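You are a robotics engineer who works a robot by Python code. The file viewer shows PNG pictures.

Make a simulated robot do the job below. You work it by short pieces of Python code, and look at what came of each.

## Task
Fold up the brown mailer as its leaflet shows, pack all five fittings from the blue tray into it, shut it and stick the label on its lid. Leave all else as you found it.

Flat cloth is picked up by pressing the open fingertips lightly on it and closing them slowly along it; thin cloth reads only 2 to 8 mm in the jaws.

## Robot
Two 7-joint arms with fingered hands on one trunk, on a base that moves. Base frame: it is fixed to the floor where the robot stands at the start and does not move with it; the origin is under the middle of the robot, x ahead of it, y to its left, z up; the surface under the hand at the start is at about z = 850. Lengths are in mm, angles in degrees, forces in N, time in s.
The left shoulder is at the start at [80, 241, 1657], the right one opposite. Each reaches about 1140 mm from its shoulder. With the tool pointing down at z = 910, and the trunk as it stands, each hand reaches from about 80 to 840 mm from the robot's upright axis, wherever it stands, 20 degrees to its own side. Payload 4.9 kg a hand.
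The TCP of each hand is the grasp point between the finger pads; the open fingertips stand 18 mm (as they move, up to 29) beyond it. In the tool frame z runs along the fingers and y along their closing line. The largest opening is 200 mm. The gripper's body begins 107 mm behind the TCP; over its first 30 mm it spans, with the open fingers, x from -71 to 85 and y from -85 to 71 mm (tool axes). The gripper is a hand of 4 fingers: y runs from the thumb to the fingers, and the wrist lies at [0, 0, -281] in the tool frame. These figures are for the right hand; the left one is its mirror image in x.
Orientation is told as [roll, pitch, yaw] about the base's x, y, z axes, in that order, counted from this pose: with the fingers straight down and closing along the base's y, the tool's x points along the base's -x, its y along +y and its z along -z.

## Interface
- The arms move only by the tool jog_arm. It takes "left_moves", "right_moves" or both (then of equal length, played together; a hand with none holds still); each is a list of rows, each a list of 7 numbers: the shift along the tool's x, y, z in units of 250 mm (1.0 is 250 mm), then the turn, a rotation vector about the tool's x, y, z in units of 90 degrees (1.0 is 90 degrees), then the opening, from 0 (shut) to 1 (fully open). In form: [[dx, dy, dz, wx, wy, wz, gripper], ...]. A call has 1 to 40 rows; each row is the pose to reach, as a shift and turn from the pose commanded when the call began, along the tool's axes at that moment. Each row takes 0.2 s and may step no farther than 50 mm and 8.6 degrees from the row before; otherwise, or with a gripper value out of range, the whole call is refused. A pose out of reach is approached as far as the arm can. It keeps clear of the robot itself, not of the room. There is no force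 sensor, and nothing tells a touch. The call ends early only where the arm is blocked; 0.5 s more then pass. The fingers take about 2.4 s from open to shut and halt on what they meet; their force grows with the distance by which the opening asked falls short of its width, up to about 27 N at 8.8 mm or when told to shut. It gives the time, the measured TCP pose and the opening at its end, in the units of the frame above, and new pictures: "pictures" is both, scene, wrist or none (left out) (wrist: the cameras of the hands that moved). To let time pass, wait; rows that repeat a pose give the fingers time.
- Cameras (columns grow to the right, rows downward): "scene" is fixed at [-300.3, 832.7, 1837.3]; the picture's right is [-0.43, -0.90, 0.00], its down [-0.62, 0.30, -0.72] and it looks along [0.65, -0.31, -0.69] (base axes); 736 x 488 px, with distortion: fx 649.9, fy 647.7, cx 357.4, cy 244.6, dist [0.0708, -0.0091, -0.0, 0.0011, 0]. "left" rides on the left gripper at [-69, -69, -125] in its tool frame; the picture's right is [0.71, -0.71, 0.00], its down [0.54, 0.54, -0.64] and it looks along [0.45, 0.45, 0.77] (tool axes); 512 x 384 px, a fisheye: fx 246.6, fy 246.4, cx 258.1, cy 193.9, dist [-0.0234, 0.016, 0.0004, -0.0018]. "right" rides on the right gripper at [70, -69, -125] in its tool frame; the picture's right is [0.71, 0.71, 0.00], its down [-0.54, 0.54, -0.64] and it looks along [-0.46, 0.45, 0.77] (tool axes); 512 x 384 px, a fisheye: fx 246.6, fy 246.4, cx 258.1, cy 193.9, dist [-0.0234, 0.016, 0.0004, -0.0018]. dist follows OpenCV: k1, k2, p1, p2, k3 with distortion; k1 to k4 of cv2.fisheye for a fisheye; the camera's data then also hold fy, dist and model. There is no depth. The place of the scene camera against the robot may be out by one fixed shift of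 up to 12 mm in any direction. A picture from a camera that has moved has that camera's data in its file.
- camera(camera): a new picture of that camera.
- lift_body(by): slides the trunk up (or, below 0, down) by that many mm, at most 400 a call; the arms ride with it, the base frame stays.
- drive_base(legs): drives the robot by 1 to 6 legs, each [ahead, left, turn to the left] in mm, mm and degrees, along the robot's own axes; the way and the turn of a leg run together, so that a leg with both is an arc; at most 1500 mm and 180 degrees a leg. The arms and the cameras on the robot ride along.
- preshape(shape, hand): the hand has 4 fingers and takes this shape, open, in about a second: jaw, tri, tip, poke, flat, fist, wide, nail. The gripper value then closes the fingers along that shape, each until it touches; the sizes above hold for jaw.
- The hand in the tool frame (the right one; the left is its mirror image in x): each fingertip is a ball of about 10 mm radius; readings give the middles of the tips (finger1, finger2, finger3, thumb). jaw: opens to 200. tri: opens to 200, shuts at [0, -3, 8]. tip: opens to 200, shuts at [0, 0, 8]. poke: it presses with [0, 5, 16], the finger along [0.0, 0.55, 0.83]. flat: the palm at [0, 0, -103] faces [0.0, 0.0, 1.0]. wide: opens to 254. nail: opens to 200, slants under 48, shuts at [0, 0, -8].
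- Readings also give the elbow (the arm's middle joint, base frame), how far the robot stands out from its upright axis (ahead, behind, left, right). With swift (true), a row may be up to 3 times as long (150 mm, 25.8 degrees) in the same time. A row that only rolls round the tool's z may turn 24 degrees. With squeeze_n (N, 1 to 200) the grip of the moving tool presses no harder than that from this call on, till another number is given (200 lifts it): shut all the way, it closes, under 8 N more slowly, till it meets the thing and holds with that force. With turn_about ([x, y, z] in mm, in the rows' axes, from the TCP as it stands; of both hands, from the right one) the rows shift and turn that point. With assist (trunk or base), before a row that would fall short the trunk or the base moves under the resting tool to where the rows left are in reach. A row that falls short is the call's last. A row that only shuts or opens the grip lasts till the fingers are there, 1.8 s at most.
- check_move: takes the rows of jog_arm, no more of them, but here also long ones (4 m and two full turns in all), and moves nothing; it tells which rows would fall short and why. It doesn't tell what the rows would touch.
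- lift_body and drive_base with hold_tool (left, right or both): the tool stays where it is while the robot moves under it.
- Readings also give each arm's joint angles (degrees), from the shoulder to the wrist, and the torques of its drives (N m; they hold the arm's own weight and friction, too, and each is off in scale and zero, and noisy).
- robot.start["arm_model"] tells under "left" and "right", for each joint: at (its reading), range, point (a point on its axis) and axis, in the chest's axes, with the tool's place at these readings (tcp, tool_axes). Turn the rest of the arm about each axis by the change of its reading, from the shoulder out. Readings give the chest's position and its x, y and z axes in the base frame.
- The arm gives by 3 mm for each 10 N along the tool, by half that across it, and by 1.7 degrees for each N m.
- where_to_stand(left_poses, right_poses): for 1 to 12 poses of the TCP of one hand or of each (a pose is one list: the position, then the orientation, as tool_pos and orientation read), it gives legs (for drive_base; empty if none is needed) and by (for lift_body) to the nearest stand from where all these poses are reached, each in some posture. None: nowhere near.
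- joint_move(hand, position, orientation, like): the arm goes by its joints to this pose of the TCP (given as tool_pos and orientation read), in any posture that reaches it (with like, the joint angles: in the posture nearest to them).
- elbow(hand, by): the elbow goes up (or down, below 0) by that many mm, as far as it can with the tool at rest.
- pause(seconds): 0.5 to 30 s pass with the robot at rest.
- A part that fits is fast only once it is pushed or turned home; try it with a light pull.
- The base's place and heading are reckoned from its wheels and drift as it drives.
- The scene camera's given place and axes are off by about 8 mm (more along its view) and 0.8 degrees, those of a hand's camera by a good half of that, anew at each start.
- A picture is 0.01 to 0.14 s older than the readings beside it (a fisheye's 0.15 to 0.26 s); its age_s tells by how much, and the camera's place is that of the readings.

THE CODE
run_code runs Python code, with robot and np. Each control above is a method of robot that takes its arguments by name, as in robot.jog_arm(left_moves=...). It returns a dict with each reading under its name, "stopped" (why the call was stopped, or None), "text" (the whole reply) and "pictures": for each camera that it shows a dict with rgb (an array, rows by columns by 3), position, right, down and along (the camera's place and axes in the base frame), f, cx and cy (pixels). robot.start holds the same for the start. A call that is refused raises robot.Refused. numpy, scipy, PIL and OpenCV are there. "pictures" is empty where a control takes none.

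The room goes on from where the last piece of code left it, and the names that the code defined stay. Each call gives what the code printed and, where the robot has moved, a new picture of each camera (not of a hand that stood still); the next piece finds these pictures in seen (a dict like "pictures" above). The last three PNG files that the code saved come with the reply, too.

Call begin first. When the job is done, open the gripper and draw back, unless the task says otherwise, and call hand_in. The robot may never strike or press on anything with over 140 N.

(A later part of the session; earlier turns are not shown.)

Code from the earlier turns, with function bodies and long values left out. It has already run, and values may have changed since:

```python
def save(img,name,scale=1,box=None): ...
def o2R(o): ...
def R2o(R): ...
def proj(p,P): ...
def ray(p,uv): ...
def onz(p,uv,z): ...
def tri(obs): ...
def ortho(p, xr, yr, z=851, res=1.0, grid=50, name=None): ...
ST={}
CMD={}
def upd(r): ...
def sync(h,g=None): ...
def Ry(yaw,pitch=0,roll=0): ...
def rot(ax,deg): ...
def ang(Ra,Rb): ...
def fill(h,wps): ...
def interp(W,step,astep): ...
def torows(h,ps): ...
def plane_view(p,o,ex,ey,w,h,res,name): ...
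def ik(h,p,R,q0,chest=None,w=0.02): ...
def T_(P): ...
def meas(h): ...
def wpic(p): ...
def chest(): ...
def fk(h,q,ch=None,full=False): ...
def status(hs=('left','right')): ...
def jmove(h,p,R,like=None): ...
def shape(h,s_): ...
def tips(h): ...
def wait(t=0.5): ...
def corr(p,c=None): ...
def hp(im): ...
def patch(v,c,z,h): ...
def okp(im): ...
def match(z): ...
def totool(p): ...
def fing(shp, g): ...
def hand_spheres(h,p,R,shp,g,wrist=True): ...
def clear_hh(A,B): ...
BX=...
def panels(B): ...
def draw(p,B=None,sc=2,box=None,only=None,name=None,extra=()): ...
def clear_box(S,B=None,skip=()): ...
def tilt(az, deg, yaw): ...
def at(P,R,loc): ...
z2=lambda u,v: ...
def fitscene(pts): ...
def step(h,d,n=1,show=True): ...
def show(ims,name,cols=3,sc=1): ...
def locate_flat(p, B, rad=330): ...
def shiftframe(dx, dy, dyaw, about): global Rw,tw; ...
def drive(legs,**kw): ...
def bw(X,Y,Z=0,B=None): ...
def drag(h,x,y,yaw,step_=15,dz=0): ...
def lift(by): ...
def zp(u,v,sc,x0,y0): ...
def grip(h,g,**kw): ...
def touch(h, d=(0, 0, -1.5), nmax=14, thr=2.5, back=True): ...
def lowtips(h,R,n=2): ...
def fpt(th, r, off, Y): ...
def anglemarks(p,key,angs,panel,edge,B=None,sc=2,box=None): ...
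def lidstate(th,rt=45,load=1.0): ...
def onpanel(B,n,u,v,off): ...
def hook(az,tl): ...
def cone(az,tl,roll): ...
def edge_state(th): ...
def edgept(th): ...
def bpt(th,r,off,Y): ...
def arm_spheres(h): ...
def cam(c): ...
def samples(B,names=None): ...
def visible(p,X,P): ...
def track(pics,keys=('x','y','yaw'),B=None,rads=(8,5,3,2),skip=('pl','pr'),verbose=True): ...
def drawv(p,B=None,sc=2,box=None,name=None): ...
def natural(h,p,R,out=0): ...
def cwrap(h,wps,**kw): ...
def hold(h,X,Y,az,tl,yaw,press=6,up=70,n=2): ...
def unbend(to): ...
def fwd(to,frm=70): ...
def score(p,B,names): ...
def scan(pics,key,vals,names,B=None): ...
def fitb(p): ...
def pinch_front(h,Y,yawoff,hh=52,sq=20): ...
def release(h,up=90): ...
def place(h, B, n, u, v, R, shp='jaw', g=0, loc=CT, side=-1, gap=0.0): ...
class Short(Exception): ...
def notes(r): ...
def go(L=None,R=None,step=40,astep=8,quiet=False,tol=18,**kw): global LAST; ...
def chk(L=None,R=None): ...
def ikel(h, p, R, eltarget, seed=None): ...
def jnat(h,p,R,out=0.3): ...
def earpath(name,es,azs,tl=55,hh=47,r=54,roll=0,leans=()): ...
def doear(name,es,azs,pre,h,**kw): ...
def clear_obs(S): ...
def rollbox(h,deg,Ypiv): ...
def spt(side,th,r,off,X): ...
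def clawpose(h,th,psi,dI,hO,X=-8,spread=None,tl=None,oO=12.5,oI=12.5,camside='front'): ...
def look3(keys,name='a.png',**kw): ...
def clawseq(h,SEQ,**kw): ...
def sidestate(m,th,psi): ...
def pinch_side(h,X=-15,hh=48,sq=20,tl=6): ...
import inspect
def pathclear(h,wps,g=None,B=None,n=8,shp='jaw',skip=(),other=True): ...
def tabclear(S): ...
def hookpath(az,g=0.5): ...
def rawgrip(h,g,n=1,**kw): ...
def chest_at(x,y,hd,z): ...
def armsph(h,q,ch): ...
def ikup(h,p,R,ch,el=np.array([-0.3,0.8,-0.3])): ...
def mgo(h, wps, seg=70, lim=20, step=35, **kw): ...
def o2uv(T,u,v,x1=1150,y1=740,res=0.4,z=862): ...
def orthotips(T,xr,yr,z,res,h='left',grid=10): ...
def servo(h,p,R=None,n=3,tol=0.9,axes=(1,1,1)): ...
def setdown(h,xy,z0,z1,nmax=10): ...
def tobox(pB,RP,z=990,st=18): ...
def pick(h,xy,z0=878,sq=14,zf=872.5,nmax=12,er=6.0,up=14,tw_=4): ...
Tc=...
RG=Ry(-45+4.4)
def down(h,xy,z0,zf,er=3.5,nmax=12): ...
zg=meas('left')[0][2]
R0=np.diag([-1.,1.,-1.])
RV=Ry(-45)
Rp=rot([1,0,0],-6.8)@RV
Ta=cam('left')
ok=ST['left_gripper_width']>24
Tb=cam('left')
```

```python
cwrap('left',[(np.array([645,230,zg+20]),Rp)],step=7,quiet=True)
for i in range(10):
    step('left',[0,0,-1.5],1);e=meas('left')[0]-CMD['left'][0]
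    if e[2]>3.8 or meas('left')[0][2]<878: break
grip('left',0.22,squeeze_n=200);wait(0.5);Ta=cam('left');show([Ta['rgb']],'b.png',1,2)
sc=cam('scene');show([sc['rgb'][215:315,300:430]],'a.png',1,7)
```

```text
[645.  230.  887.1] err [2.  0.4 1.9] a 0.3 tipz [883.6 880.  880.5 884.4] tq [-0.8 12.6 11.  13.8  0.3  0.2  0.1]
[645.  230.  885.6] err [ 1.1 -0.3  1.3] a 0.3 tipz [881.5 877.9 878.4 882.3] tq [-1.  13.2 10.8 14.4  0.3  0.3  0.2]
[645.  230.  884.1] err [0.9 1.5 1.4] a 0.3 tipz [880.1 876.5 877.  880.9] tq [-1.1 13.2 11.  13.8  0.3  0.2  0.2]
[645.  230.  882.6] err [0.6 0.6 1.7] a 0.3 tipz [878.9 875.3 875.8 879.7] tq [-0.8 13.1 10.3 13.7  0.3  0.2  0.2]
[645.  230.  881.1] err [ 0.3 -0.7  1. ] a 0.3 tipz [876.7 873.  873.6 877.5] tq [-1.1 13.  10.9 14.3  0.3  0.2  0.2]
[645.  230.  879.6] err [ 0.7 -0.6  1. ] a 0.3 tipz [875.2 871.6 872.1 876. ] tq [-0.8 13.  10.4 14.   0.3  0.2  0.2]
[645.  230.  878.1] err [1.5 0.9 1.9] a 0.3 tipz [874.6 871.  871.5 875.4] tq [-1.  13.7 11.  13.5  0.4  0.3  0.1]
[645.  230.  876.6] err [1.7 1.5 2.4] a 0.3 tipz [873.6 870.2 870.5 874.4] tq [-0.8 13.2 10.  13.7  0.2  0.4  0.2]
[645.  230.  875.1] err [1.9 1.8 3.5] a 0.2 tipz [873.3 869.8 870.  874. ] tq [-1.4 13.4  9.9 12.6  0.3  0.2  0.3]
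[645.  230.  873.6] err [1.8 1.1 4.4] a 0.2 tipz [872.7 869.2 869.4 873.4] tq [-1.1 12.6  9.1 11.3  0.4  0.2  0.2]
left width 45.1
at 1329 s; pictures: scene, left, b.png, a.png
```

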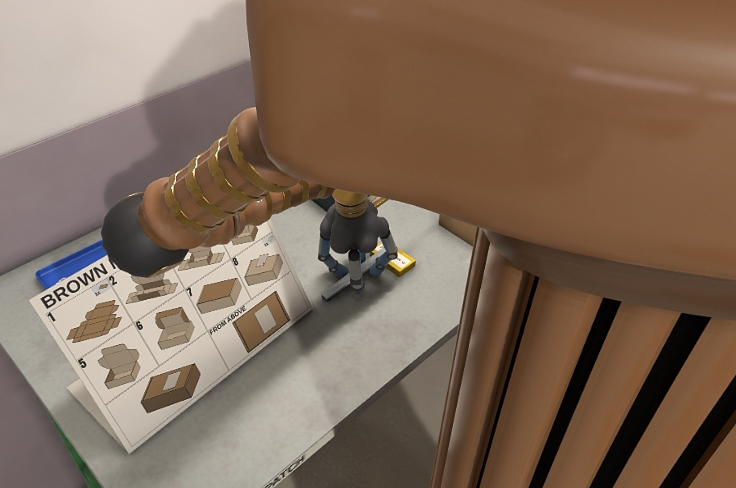

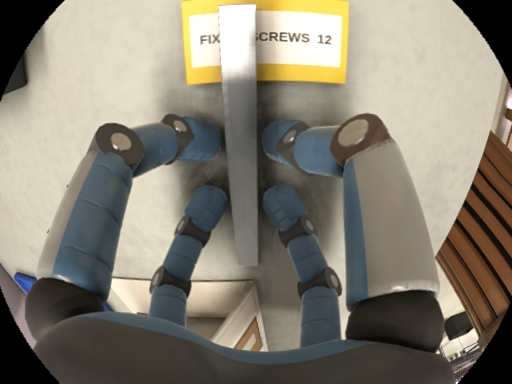

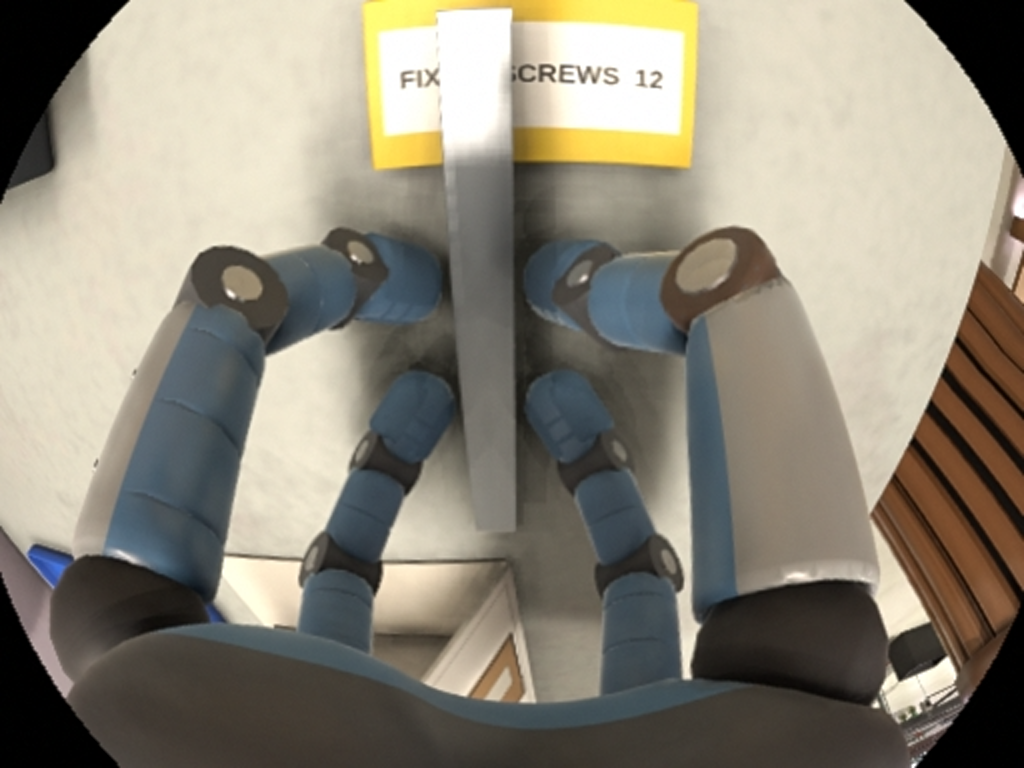

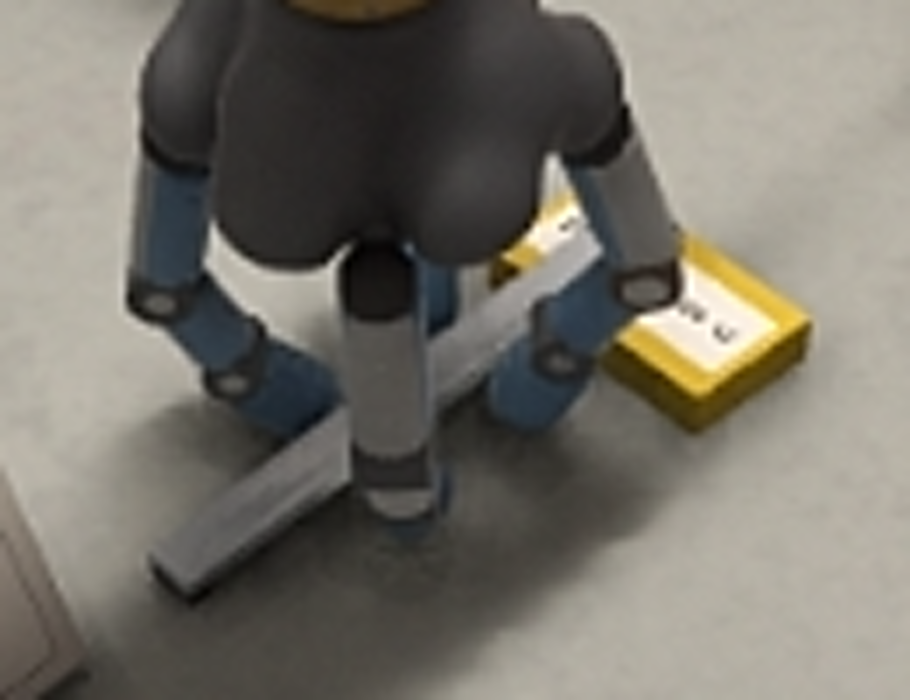

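```python
status(['left']);print(tips('left'))
for i in range(6):
    step('left',[0,0,-1.3],1);e=meas('left')[0]-CMD['left'][0]
    if e[2]>3.0: break
step('left',[0,0,1],1,False)
grip('left',0.0,squeeze_n=10);zg=meas('left')[0][2];print(ST['left_fingertips'],zg,tips('left'));Ta=cam('left')
cwrap('left',[(np.array([645,230,zg+18]),Rp),(np.array([625,225,zg+28]),RV)],step=4,astep=2)
cwrap('left',[(np.array([600,225,zg+28]),),(np.array([640,225,zg+28]),),(np.array([600,215,zg+28]),)],step=20)
print(ST['left_gripper_width'],ST['left_fingertips']);Tb=cam('left');show([Ta['rgb'],Tb['rgb']],'a.png',2,1.7)
```

```text
left pos [646.4 229.6 875. ] ori [ -4.8  -4.6 -44.8] w 44.2 err [ 1.4 -0.4  1.4] aerr 0.2 J [  96   51 -125  111   41  -72  131] elb [ 590.  659. 1267.]
[[669.9 206.5 870. ]
 [669.3 251.1 864.2]
 [623.5 250.8 863.6]
 [624.7 206.3 870.1]]
[645.  230.  872.3] err [ 1.4 -0.   0.8] a 0.2 tipz [868.1 862.3 861.7 868.2] tq [-1.  12.7 10.3 13.   0.2  0.3  0.2]
[645. 230. 871.] err [-0.3 -0.1  0.6] a 0.2 tipz [866.6 860.8 860.2 866.7] tq [-1.2 13.3 10.4 12.1  0.4  0.2  0.2]
[645.  230.  869.7] err [-0.8  0.   1.4] a 0.3 tipz [866.  860.3 860.2 866.2] tq [-1.8 13.1 10.3 11.7  0.3  0.3  0.1]
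[645.  230.  868.4] err [ 0.7 -0.6  2.8] a 0.4 tipz [866.1 861.1 860.3 866.2] tq [-1.7 11.8 10.4 11.3  0.3  0.4  0.2]
[645.  230.  867.1] err [ 0.6 -0.2  3.9] a 0.5 tipz [865.9 861.  860.1 866. ] tq [-2.  12.1  8.6 10.5  0.3  0.4  0.2]
left width 16.8
[[-11.0, -0.4, 4.0], [-0.1, 10.3, 4.9], [11.1, -1.7, 3.5], [0.0, -13.8, 5.1]] 869.7 [[653.3 222.4 866.6]
 [653.2 237.5 864. ]
 [636.8 237.1 865.5]
 [636.1 220.6 865.8]]
left pos [625.7 223.8 898.6] ori [  0.1  -0.2 -44.8] w 5.2 err [ 0.7 -1.2  0.9] aerr 0.3 J [  90   51 -123  114   41  -82  137] elb [ 609.  633. 1267.]
left pos [600.6 214.3 898.7] ori [  0.1  -0.1 -44.9] w 5.2 err [ 0.6 -0.7  1. ] aerr 0.2 J [  89   49 -124  115   39  -84  140] elb [ 602.  621. 1256.]
5.2 [[-9.6, 0.4, 7.5], [-1.3, 12.2, 7.9], [9.6, 0.0, 6.9], [0.9, -12.1, 8.5]]
at 1340 s; pictures: scene, left, a.png
```

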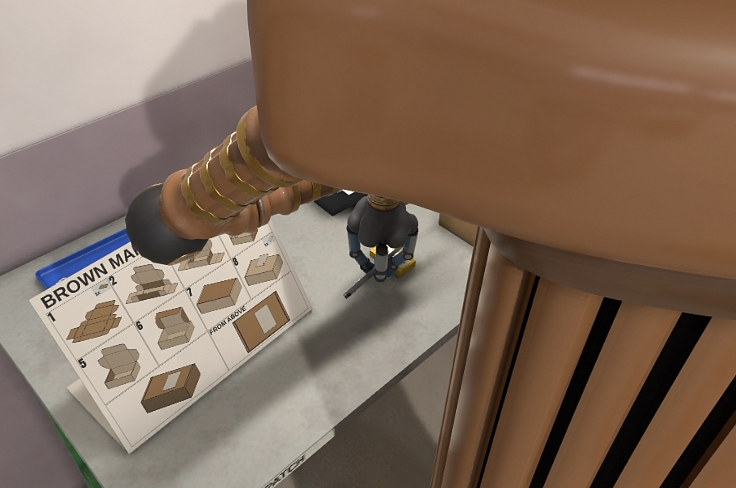

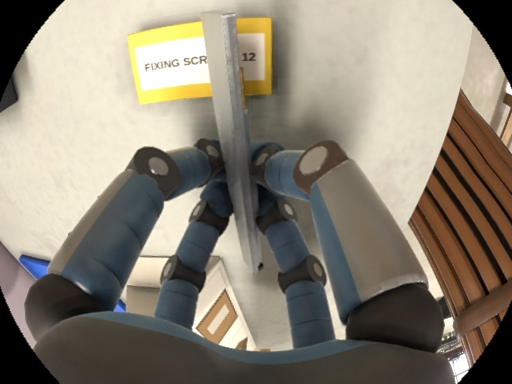

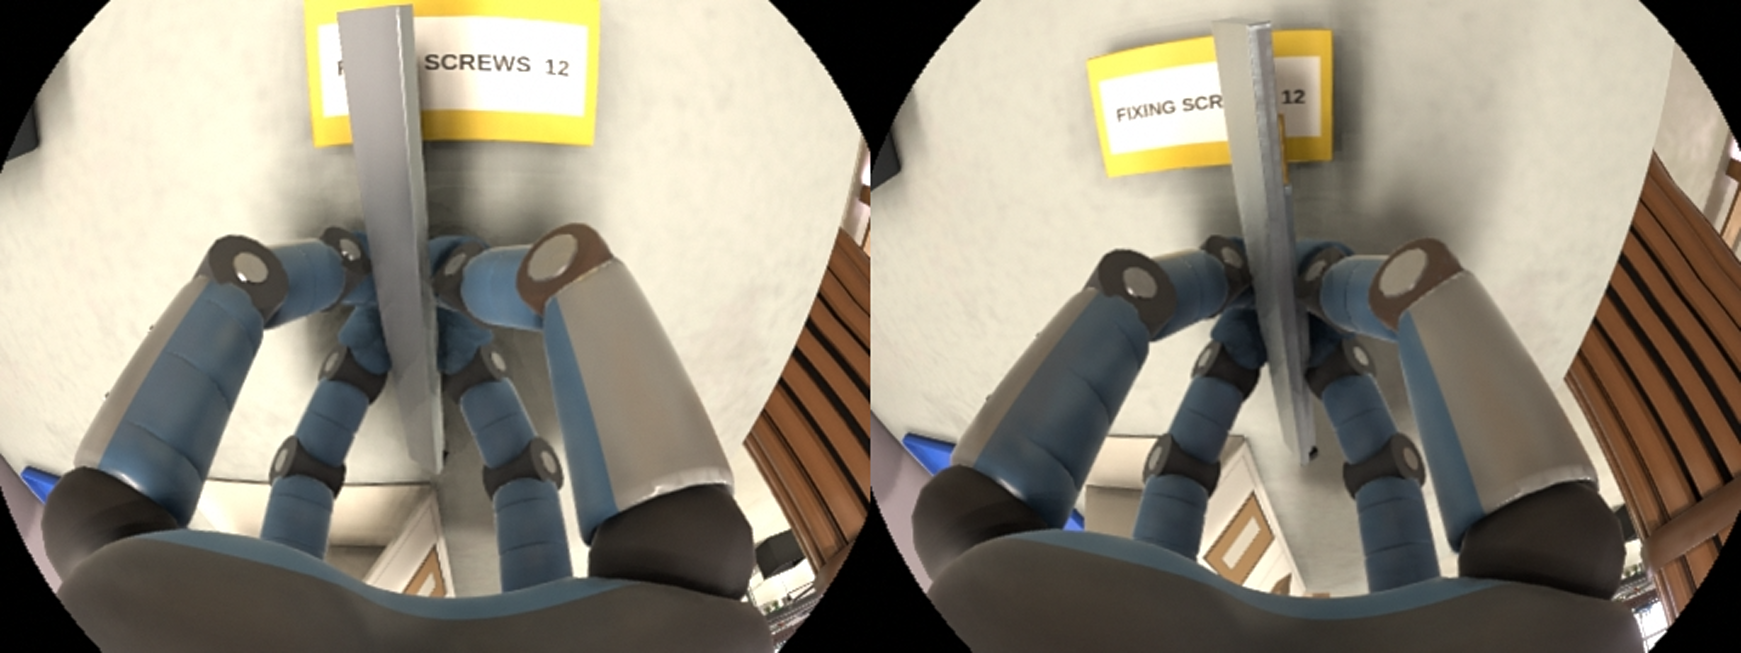

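```python
sc=cam('scene');Tb=cam('left');p,R=meas('left')
show([sc['rgb'][220:320,320:450]],'a.png',1,8)
for z in (895,900,905,910,915):
    e1=onz(Tb,(227,13),z);e2=onz(Tb,(256,271),z);print(z,e1.round(),e2.round(),np.linalg.norm(e1-e2).round())
print(p,tri([(Tb,(256,271)),(sc,(344.5,293))]))
```

```text
895 [605. 116. 895.] [594. 326. 895.] 210.0
900 [605. 116. 900.] [594. 318. 900.] 201.0
905 [604. 117. 905.] [594. 309. 905.] 193.0
910 [604. 117. 910.] [594. 301. 910.] 185.0
915 [603. 117. 915.] [593. 293. 915.] 176.0
[600.63555211 214.30588228 898.7       ] (array([598.37669897, 314.73393498, 904.80144124]), [array([-5.1,  2.8]), array([2.1, 1.7])])
at 1340 s; pictures: a.png
```

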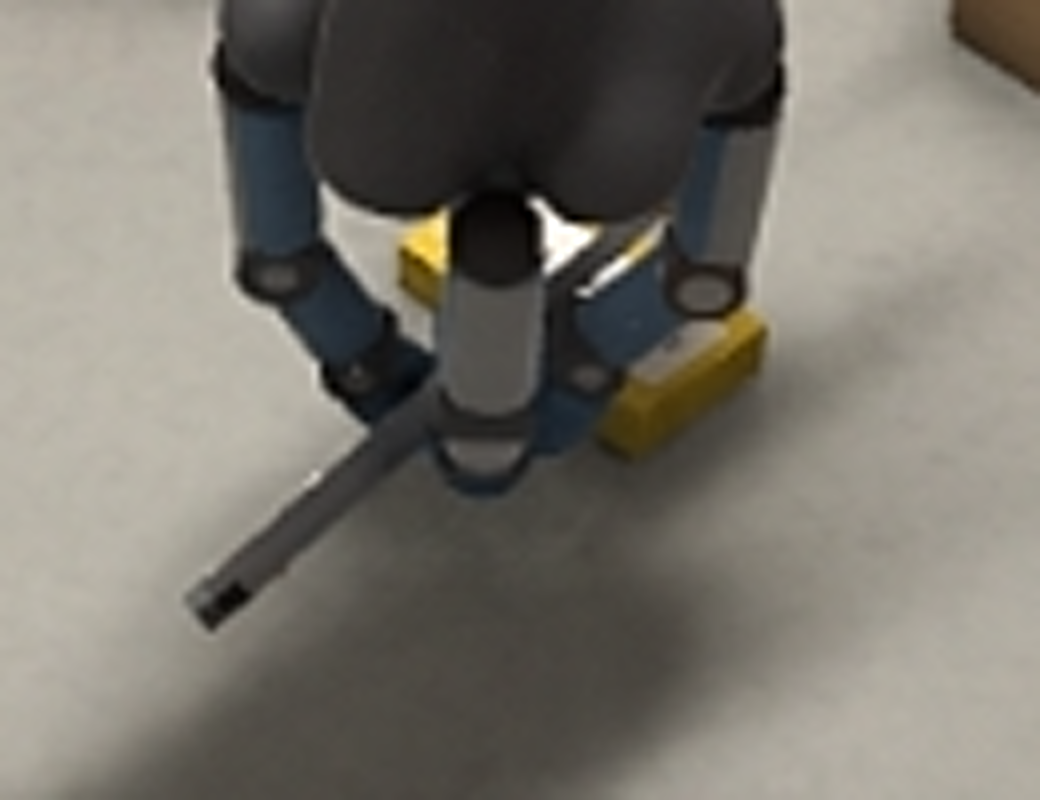

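```python
loc=R.T@(np.array([599.5,216,900])-p);RP=Ry(-45-2.8);pB=bw(-11,0,0)-RP@loc;print(pB)
W=[(np.array([548,190,900.]),RP),(np.array([545,120,915.]),RP),(np.array([545,105,962.]),RP)]
pathclear('left',W+[(np.array([545,pB[1],962.]),RP)],g=0.03)
cwrap('left',W,step=12);Ta=cam('left');print(ST['left_gripper_width'])
show([Tb['rgb'],Ta['rgb']],'a.png',2,1.7)
```

```text
[ 551.54532724 -151.30683936  850.19720842]
[548. 190. 900.] {} other 417 zmin 880 obs 121
[545. 120. 915.] {} other 380 zmin 884 obs 169
[545. 105. 962.] {} other 368 zmin 903 obs 210
[ 545. -151.  962.] {'pl': 11.4, 'sl': 14.2, 'il': 13.9, 'efl': 19.3} other 303 zmin 944 obs 219
left pos [545.5 103.7 964.8] ori [  0.2   0.1 -47.5] w 5.2 err [ 0.5 -1.3  2.8] aerr 0.4 J [  72   43 -110  116   40  -97  146] elb [ 611.  518. 1228.]
5.2
at 1344 s; pictures: scene, left, a.png
```

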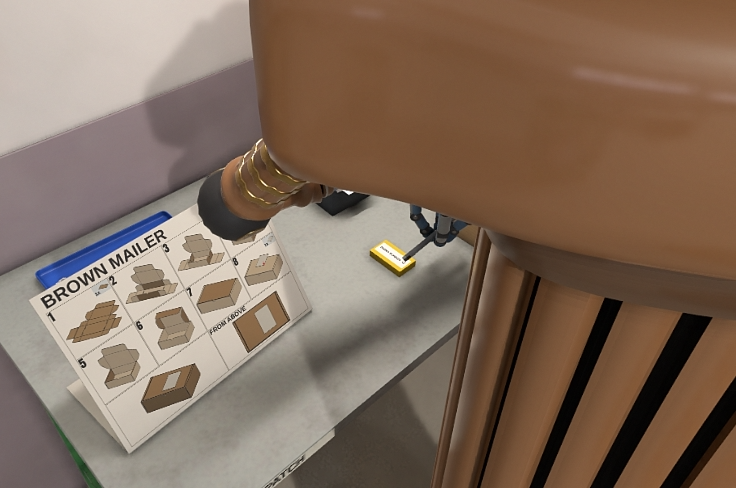

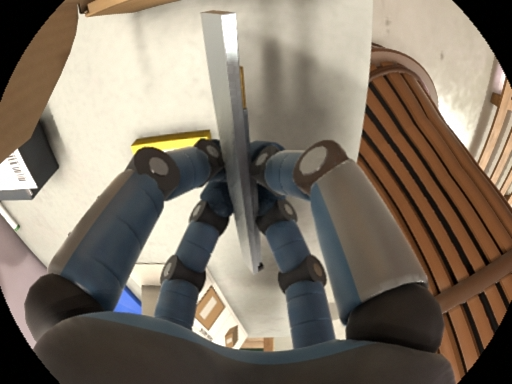

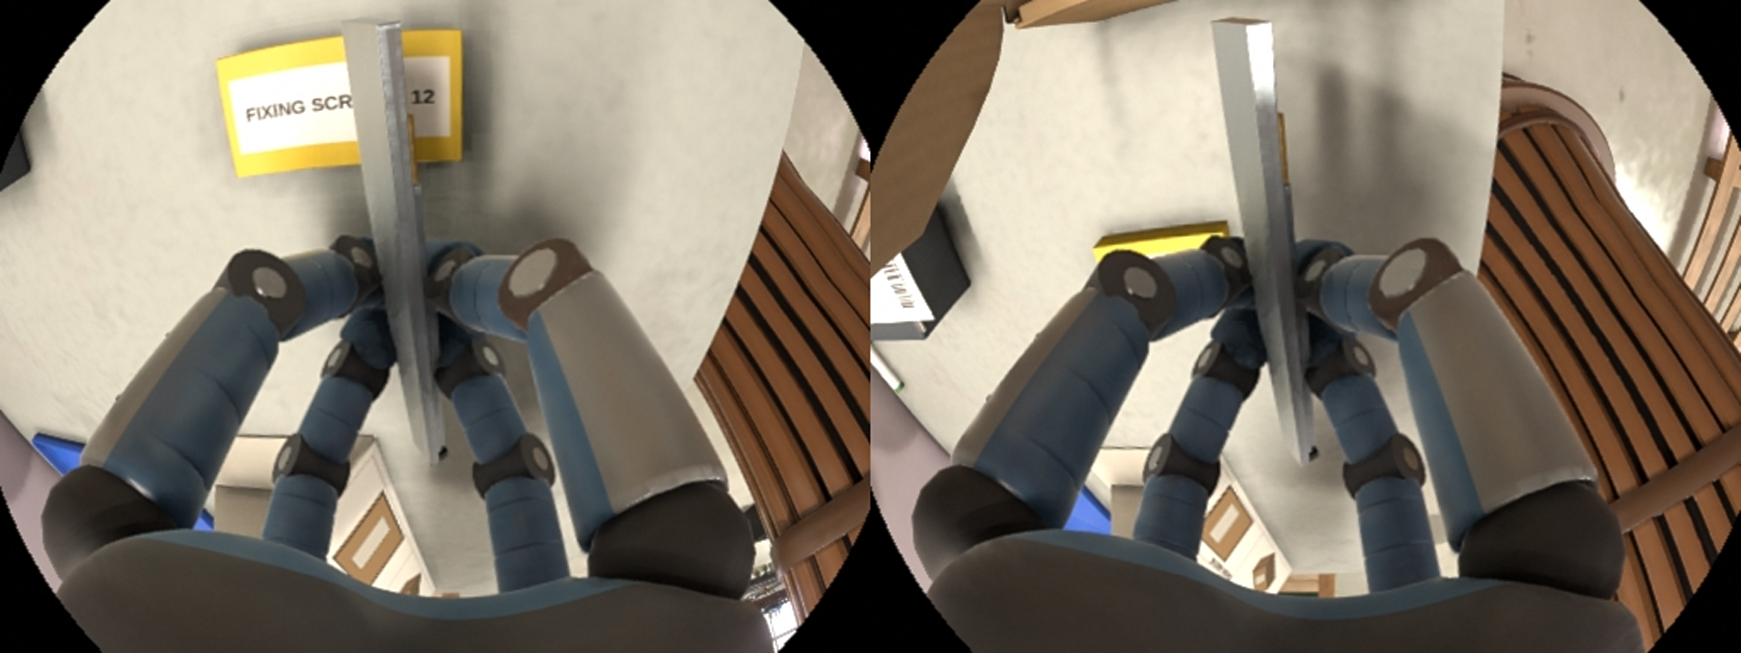

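```python
cwrap('left',[(np.array([545,90,972.]),),(np.array([546,pB[1],972.]),),(np.r_[pB[:2],955],)],step=15);print(clear_obs(arm_spheres('left')),ST['left_gripper_width'])
Ta=cam('left')
setdown('left',pB[:2],880,871);Tb=cam('left')
step('left',[0,0,1.5],1,False)
for g in (0.06,0.09,0.12,0.15,0.18): rawgrip('left',g,2)
rawgrip('left',0.21,1,squeeze_n=200);wait(0.7);Tc=cam('left')
show([Ta['rgb'],Tb['rgb'],Tc['rgb']],'a.png',3,1.2)
```

```text
left pos [ 552.6 -151.2  955.7] ori [  0.1   0.  -47.5] w 5.2 err [1.1 0.1 0.7] aerr 0.3 J [ 25  48 -80  77  47 -89 144] elb [ 602.  262. 1272.]
{'leaflet': 190, 'disp': 258, 'stand': 204, 'wall': 471} 5.2
left pos [ 550.5 -149.4  905.8] ori [  0.2   0.1 -47.5] w 5.2 err [-1.1  1.9  0.8] aerr 0.4 J [ 23  47 -81  71  46 -83 142] elb [ 589.  258. 1264.]
min clearance 197
down [ 553.5 -151.2  872.2] [ 0.8 -1.   2.7] [864.7 863.8 865.3 865.3]
0.06 None 12.7 [[-13.0, 0.7, 6.9], [-1.1, 15.8, 7.8], [14.3, 0.5, 7.2], [-0.1, -13.6, 7.7]]
0.09 None 19.8 [[-18.1, 0.2, 8.4], [-0.4, 20.5, 9.4], [21.4, -0.2, 7.6], [0.0, -19.5, 7.8]]
0.12 None 24.4 [[-22.4, 0.2, 8.2], [-0.4, 22.3, 8.6], [22.3, 0.4, 7.4], [-0.3, -22.2, 8.2]]
0.15 None 29.9 [[-25.1, 0.0, 7.9], [0.5, 25.2, 7.9], [25.1, -0.1, 8.2], [0.6, -24.6, 7.4]]
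0.18 None 35.6 [[-26.8, 0.4, 7.3], [-0.1, 27.9, 7.3], [28.2, 0.3, 7.5], [-0.4, -28.4, 8.5]]
0.21 None 41.5 [[-29.1, 0.4, 8.2], [0.7, 30.4, 7.8], [30.2, -0.4, 7.6], [-0.1, -31.4, 8.0]]
at 1364 s; pictures: scene, left, a.png
```

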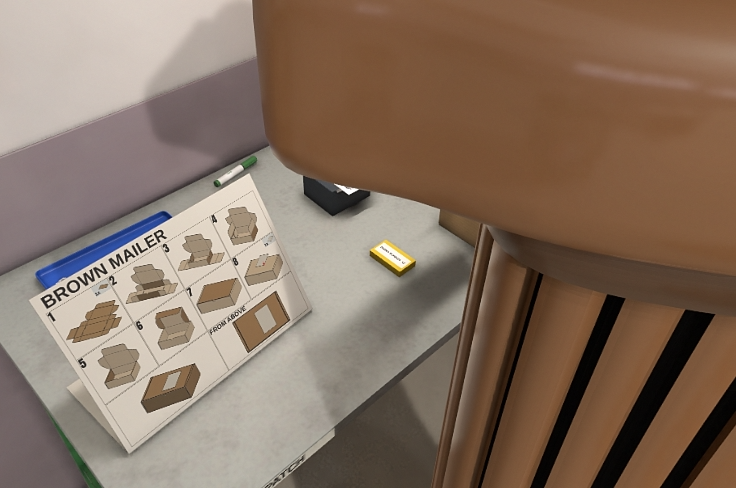

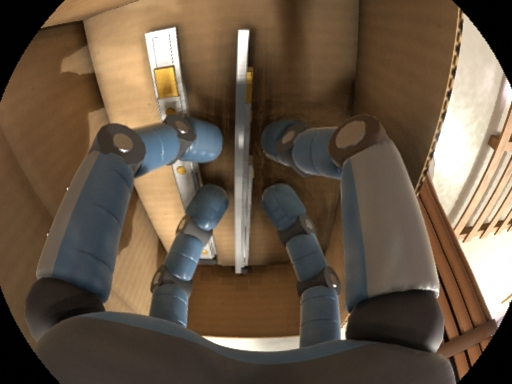

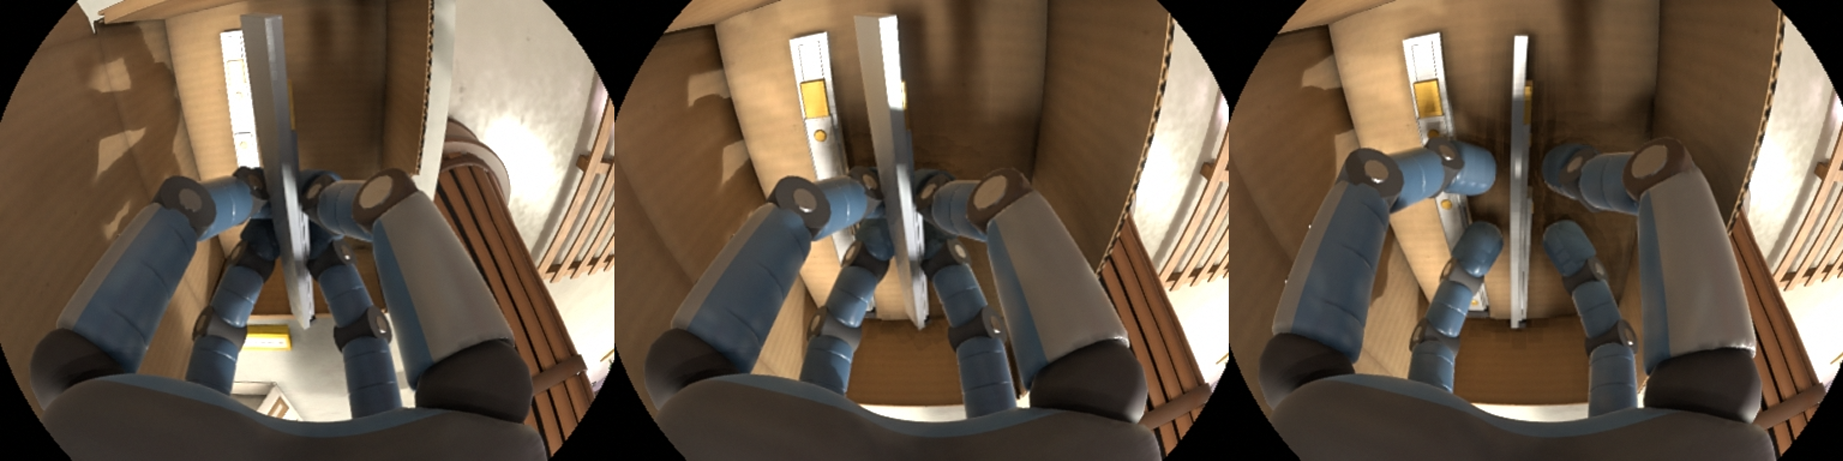

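```python
cwrap('left',[(np.r_[CMD['left'][0][:2],882],)],step=5,quiet=True);print(tips('left'))
cwrap('left',[(CMD['left'][0]+[17,0,0],)],step=3);wait(0.5);Ta=cam('left')
cwrap('left',[(CMD['left'][0]+[-8,0,15],),(np.array([550,-145,965.]),Ry(-45))],step=15);wait(0.5);Tc=cam('left')
def boxortho(T,z=860,res=0.3):
    im=ortho(T,(BX['x']-100,BX['x']+100),(BX['y']-140,BX['y']+140),z=z,res=res,grid=20);return im
show([Ta['rgb'],Tc['rgb']],'b.png',2,1.7);show([boxortho(Tc)],'a.png',1)
```

```text
[[ 574.6 -172.   875.9]
 [ 576.3 -129.4  876.2]
 [ 532.6 -126.4  875.8]
 [ 530.4 -171.   876. ]]
left pos [ 571.  -150.8  886.1] ori [  0.2   0.1 -47.5] w 41.7 err [ 1.4 -0.6  4.1] aerr 0.4 J [ 22  46 -80  66  46 -81 139] elb [ 586.  255. 1266.]
left pos [ 549.7 -145.5  968.1] ori [  0.2   0.  -44.9] w 41.8 err [-0.3 -0.5  3.1] aerr 0.2 J [ 26  48 -79  80  47 -91 147] elb [ 607.  267. 1275.]
at 1369 s; pictures: scene, left, b.png, a.png
```

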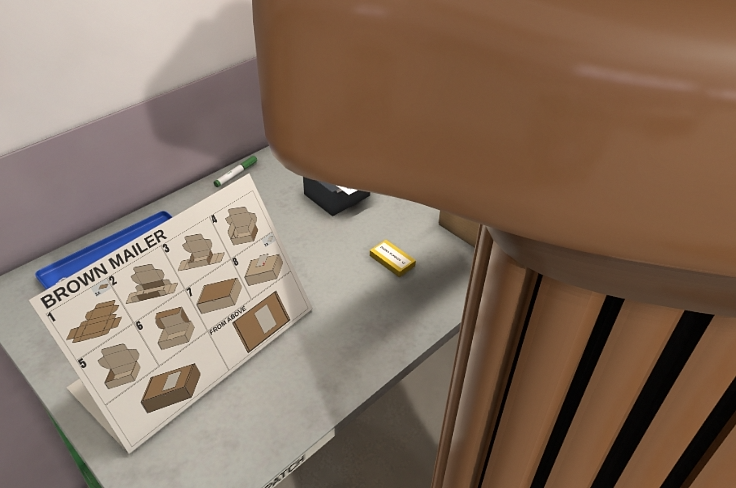

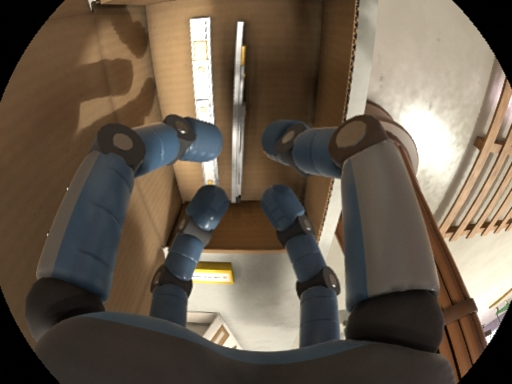

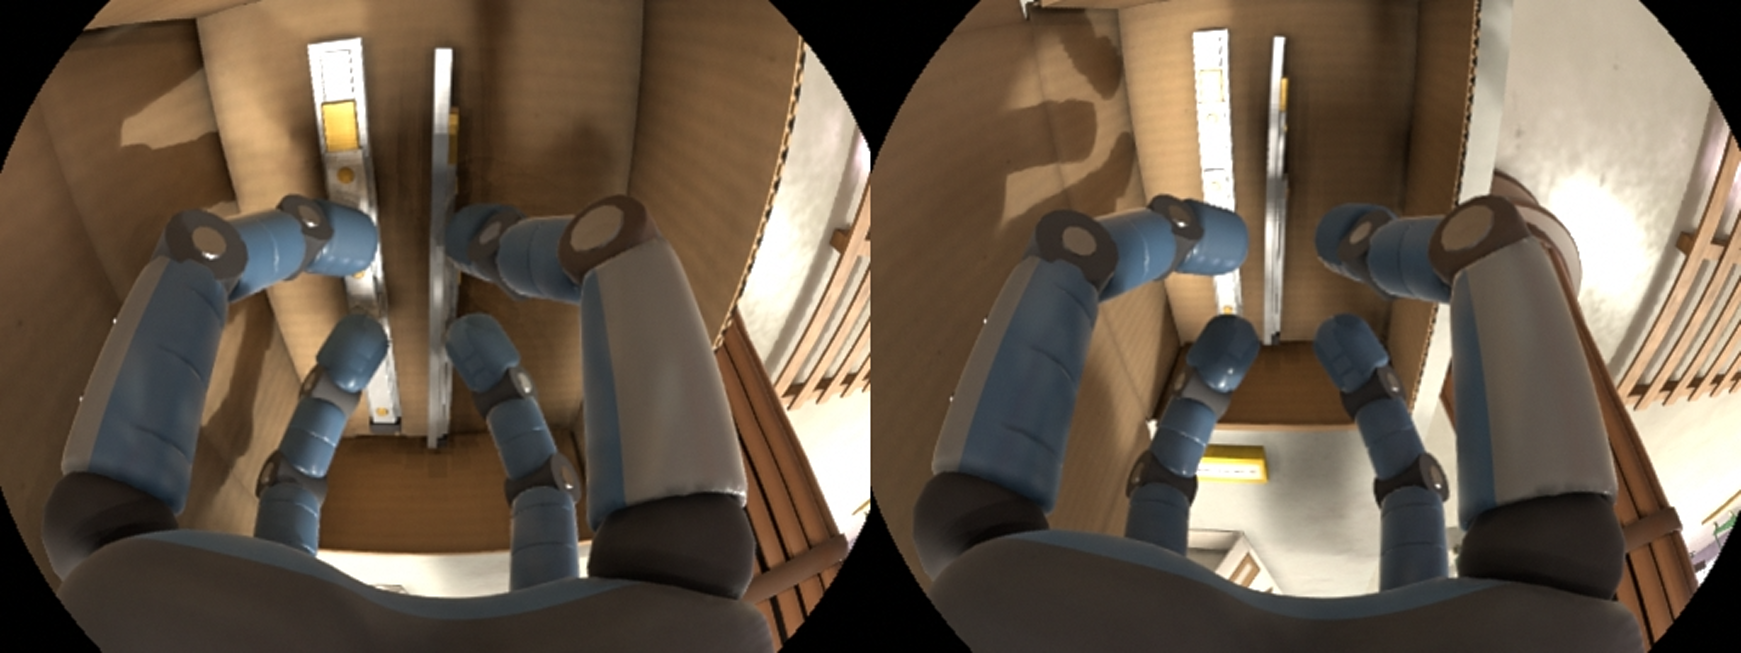

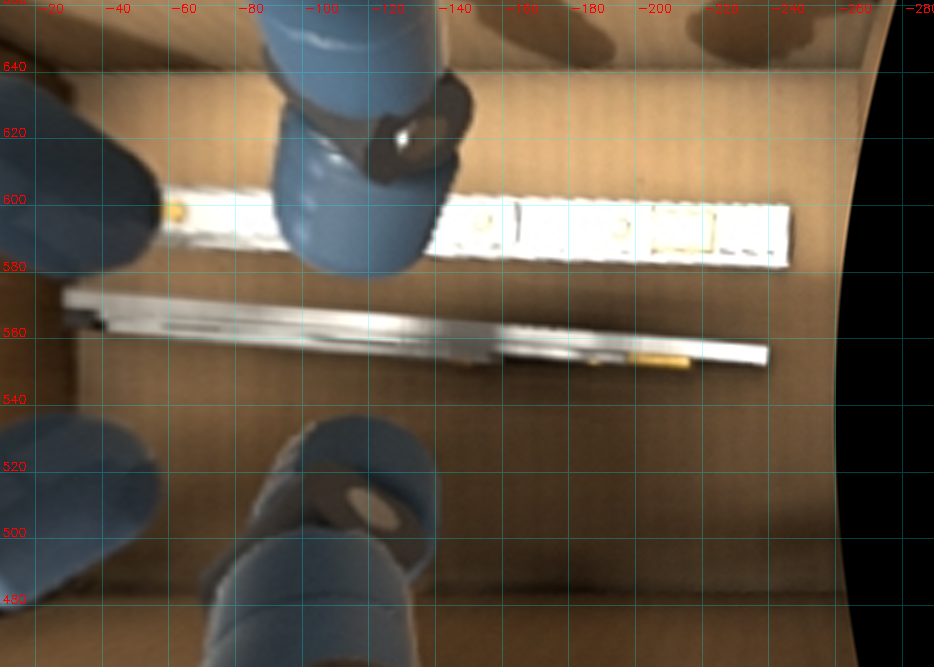

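```python
g_=0.17;r_=10+100*g_;WP=[]
for X,Y,tl in((-19,12,16),(-8,10,19),(5,7,24),(17,4,29),(29,2,33)):
    R=tilt(180+BX['yaw'],tl,-45+BX['yaw']);tp=np.array([[-r_,0,8],[0,r_,8],[r_,0,8],[0,-r_,8]]);i=np.argsort((tp@R.T)[:,2])[:2]
    p=at(np.r_[bw(X,Y,0)[:2],865.5],R,tp[i].mean(0));S=hand_spheres('left',p,R,'jaw',g_);WP.append((p,R,g_))
    print(X,p.round(),clear_box(S),((tp@R.T+p)[[0,2]][:,[0,2]]).round(1).tolist())
P0=[(WP[0][0]+[8,0,70],WP[0][1],g_),(WP[0][0]+[0,0,20],WP[0][1],g_)]
pathclear('left',P0+WP)
if chk(L=P0+WP):
    cwrap('left',P0[:1],step=20,quiet=True);grip('left',g_)
    cwrap('left',P0[1:],step=10,quiet=True);servo('left',P0[1][0],n=2);off_=CMD['left'][0]-P0[1][0];print(off_)
    cwrap('left',[(WP[0][0]+off_+[0,0,1],WP[0][1])],step=6);print(tips('left'))
    cwrap('left',[(w[0]+off_+[0,0,1],w[1]) for w in WP[1:]],step=4,astep=2);print(tips('left'));Ta=cam('left')
    cwrap('left',[(WP[-1][0]+[-12,0,8],),(WP[-1][0]+[-25,0,85],WP[2][1]),(np.array([545,-142,975.]),Ry(-45),0.45)],step=20)
    wait(0.8);Tc=cam('left');show([Ta['rgb'],Tc['rgb']],'b.png',2,1.7);show([boxortho(Tc)],'a.png',1)
```

```text
-19 [ 559. -138.  878.] {'base': 4.0, 'f': 7.4} [[579.2, 876.0], [542.3, 865.5]]
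-8 [ 569. -139.  879.] {'base': 4.0, 'f': 14.6} [[589.7, 877.9], [553.3, 865.5]]
5 [ 581. -142.  881.] {'base': 4.0, 'f': 20.3} [[601.4, 881.0], [566.4, 865.5]]
17 [ 591. -145.  882.] {'base': 4.0, 'f': 17.3, 'b': 21.8, 'lid': 23.7} [[612.0, 884.0], [578.4, 865.5]]
29 [ 602. -147.  883.] {'base': 4.0, 'b': 11.7, 'f': 12.2, 'lid': 16.0} [[622.6, 886.3], [590.4, 865.5]]
[ 567. -138.  948.] {} other 284 zmin 926 obs 240
[ 559. -138.  898.] {'f': 10.3, 'base': 24.0} other 266 zmin 876 obs 235
[ 559. -138.  878.] {'f': 7.4, 'base': 4.0} other 263 zmin 856 obs 234
[ 569. -139.  879.] {'base': 4.0, 'f': 8.3} other 258 zmin 855 obs 229
[ 581. -142.  881.] {'base': 4.0, 'f': 15.3} other 247 zmin 855 obs 225
[ 591. -145.  882.] {'base': 4.0, 'f': 17.3, 'b': 21.8, 'lid': 23.7} other 235 zmin 855 obs 223
[ 602. -147.  883.] {'base': 4.0, 'f': 12.2, 'b': 11.7, 'lid': 16.0} other 228 zmin 855 obs 219
every row is in reach
left width 32.7
[ 0.59208179  0.59646798 -3.32544647]
left pos [ 559.7 -138.7  878.4] ori [ 11.7 -11.  -45.9] w 33.9 err [ 0.5 -1.8  2.3] aerr 0.3 J [ 21  46 -88  73  32 -85 155] elb [ 576.  253. 1254.]
[[ 580.2 -157.2  875.5]
 [ 579.2 -120.   875.6]
 [ 543.  -118.5  865.6]
 [ 543.5 -157.4  865.6]]
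left pos [ 602.3 -147.4  881.5] ori [ 24.5 -22.6 -49.5] w 33.9 err [-0.4 -0.7  1.2] aerr 0.2 J [ 16  44 -86  68  14 -88 158] elb [ 548.  241. 1246.]
[[ 622.8 -165.9  884.8]
 [ 621.8 -128.7  884.4]
 [ 590.  -127.3  864.3]
 [ 590.6 -167.2  864.8]]
left pos [ 546.3 -143.9  976.9] ori [  0.1   0.1 -44.9] w 89.4 err [ 1.3 -1.9  1.9] aerr 0.2 J [ 24  43 -71  81  40 -96 144] elb [ 582.  273. 1246.]
at 1381 s; pictures: scene, left, b.png, a.png
```

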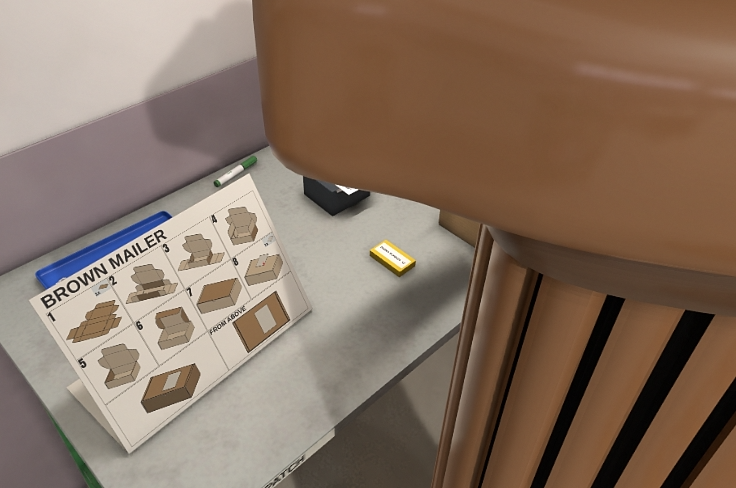

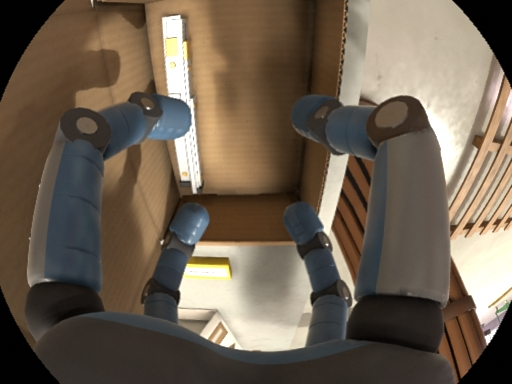

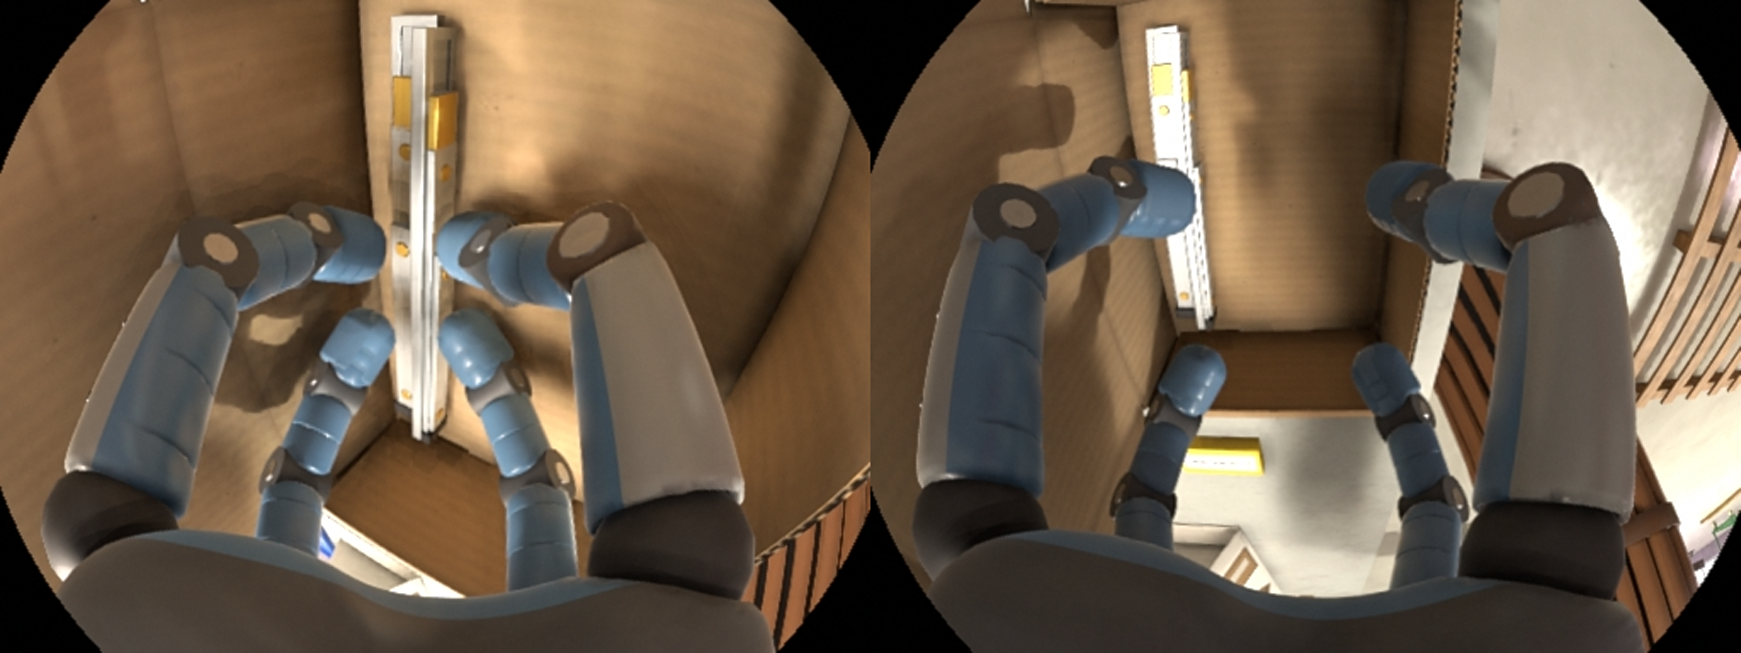

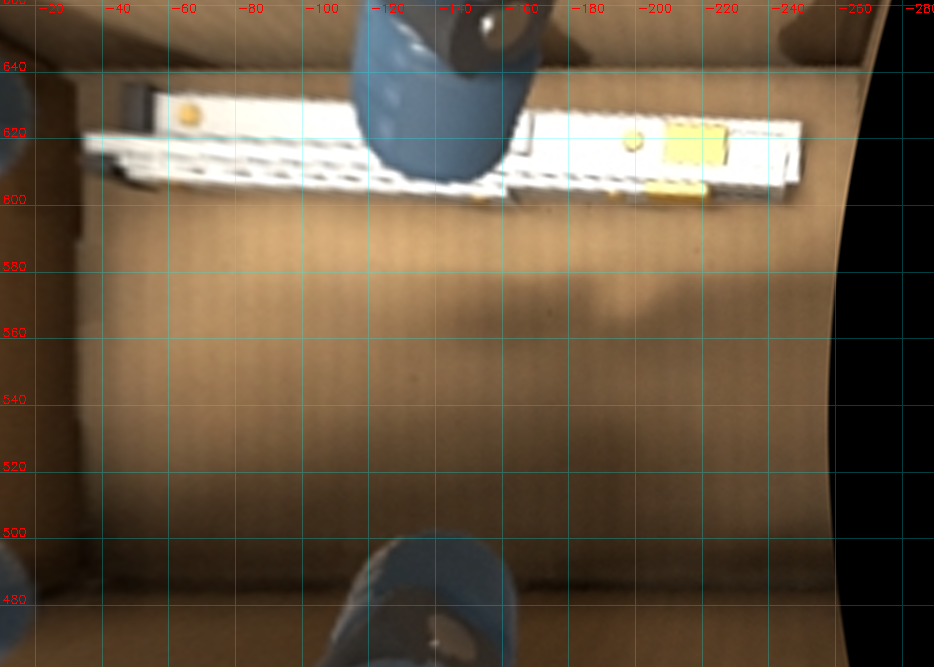

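```python
W=[(np.array([535,-120,990.]),Ry(-45),0.45),(np.array([540,170,990.]),Ry(-45),0.45),(np.array([610,165,960.]),Ry(-125),0.45),(np.array([625,147,915.]),Ry(-135),0.45)]
pathclear('left',W)
if chk(L=W):
    mgo('left',W,seg=120);wait(0.7);Tc=cam('left');show([Tc['rgb']],'b.png',1,2);show([orthotips(Tc,(550,710),(70,230),869,0.2)],'a.png',1)
```

```text
[ 535. -120.  990.] {} other 294 zmin 959 obs 239
[540. 170. 990.] {} other 297 zmin 972 obs 180
[610. 165. 960.] {} other 384 zmin 942 obs 131
[625. 147. 915.] {} other 419 zmin 897 obs 109
every row is in reach
left pos [625.5 147.1 916.2] ori [ 1.000e-01  1.000e-01 -1.349e+02] w 90.0 err [0.5 0.1 1.2] aerr 0.2 J [  70   61 -120  109   51  -75   61] elb [ 698.  538. 1328.]
min clearance 109
at 1392 s; pictures: scene, left, b.png, a.png
```

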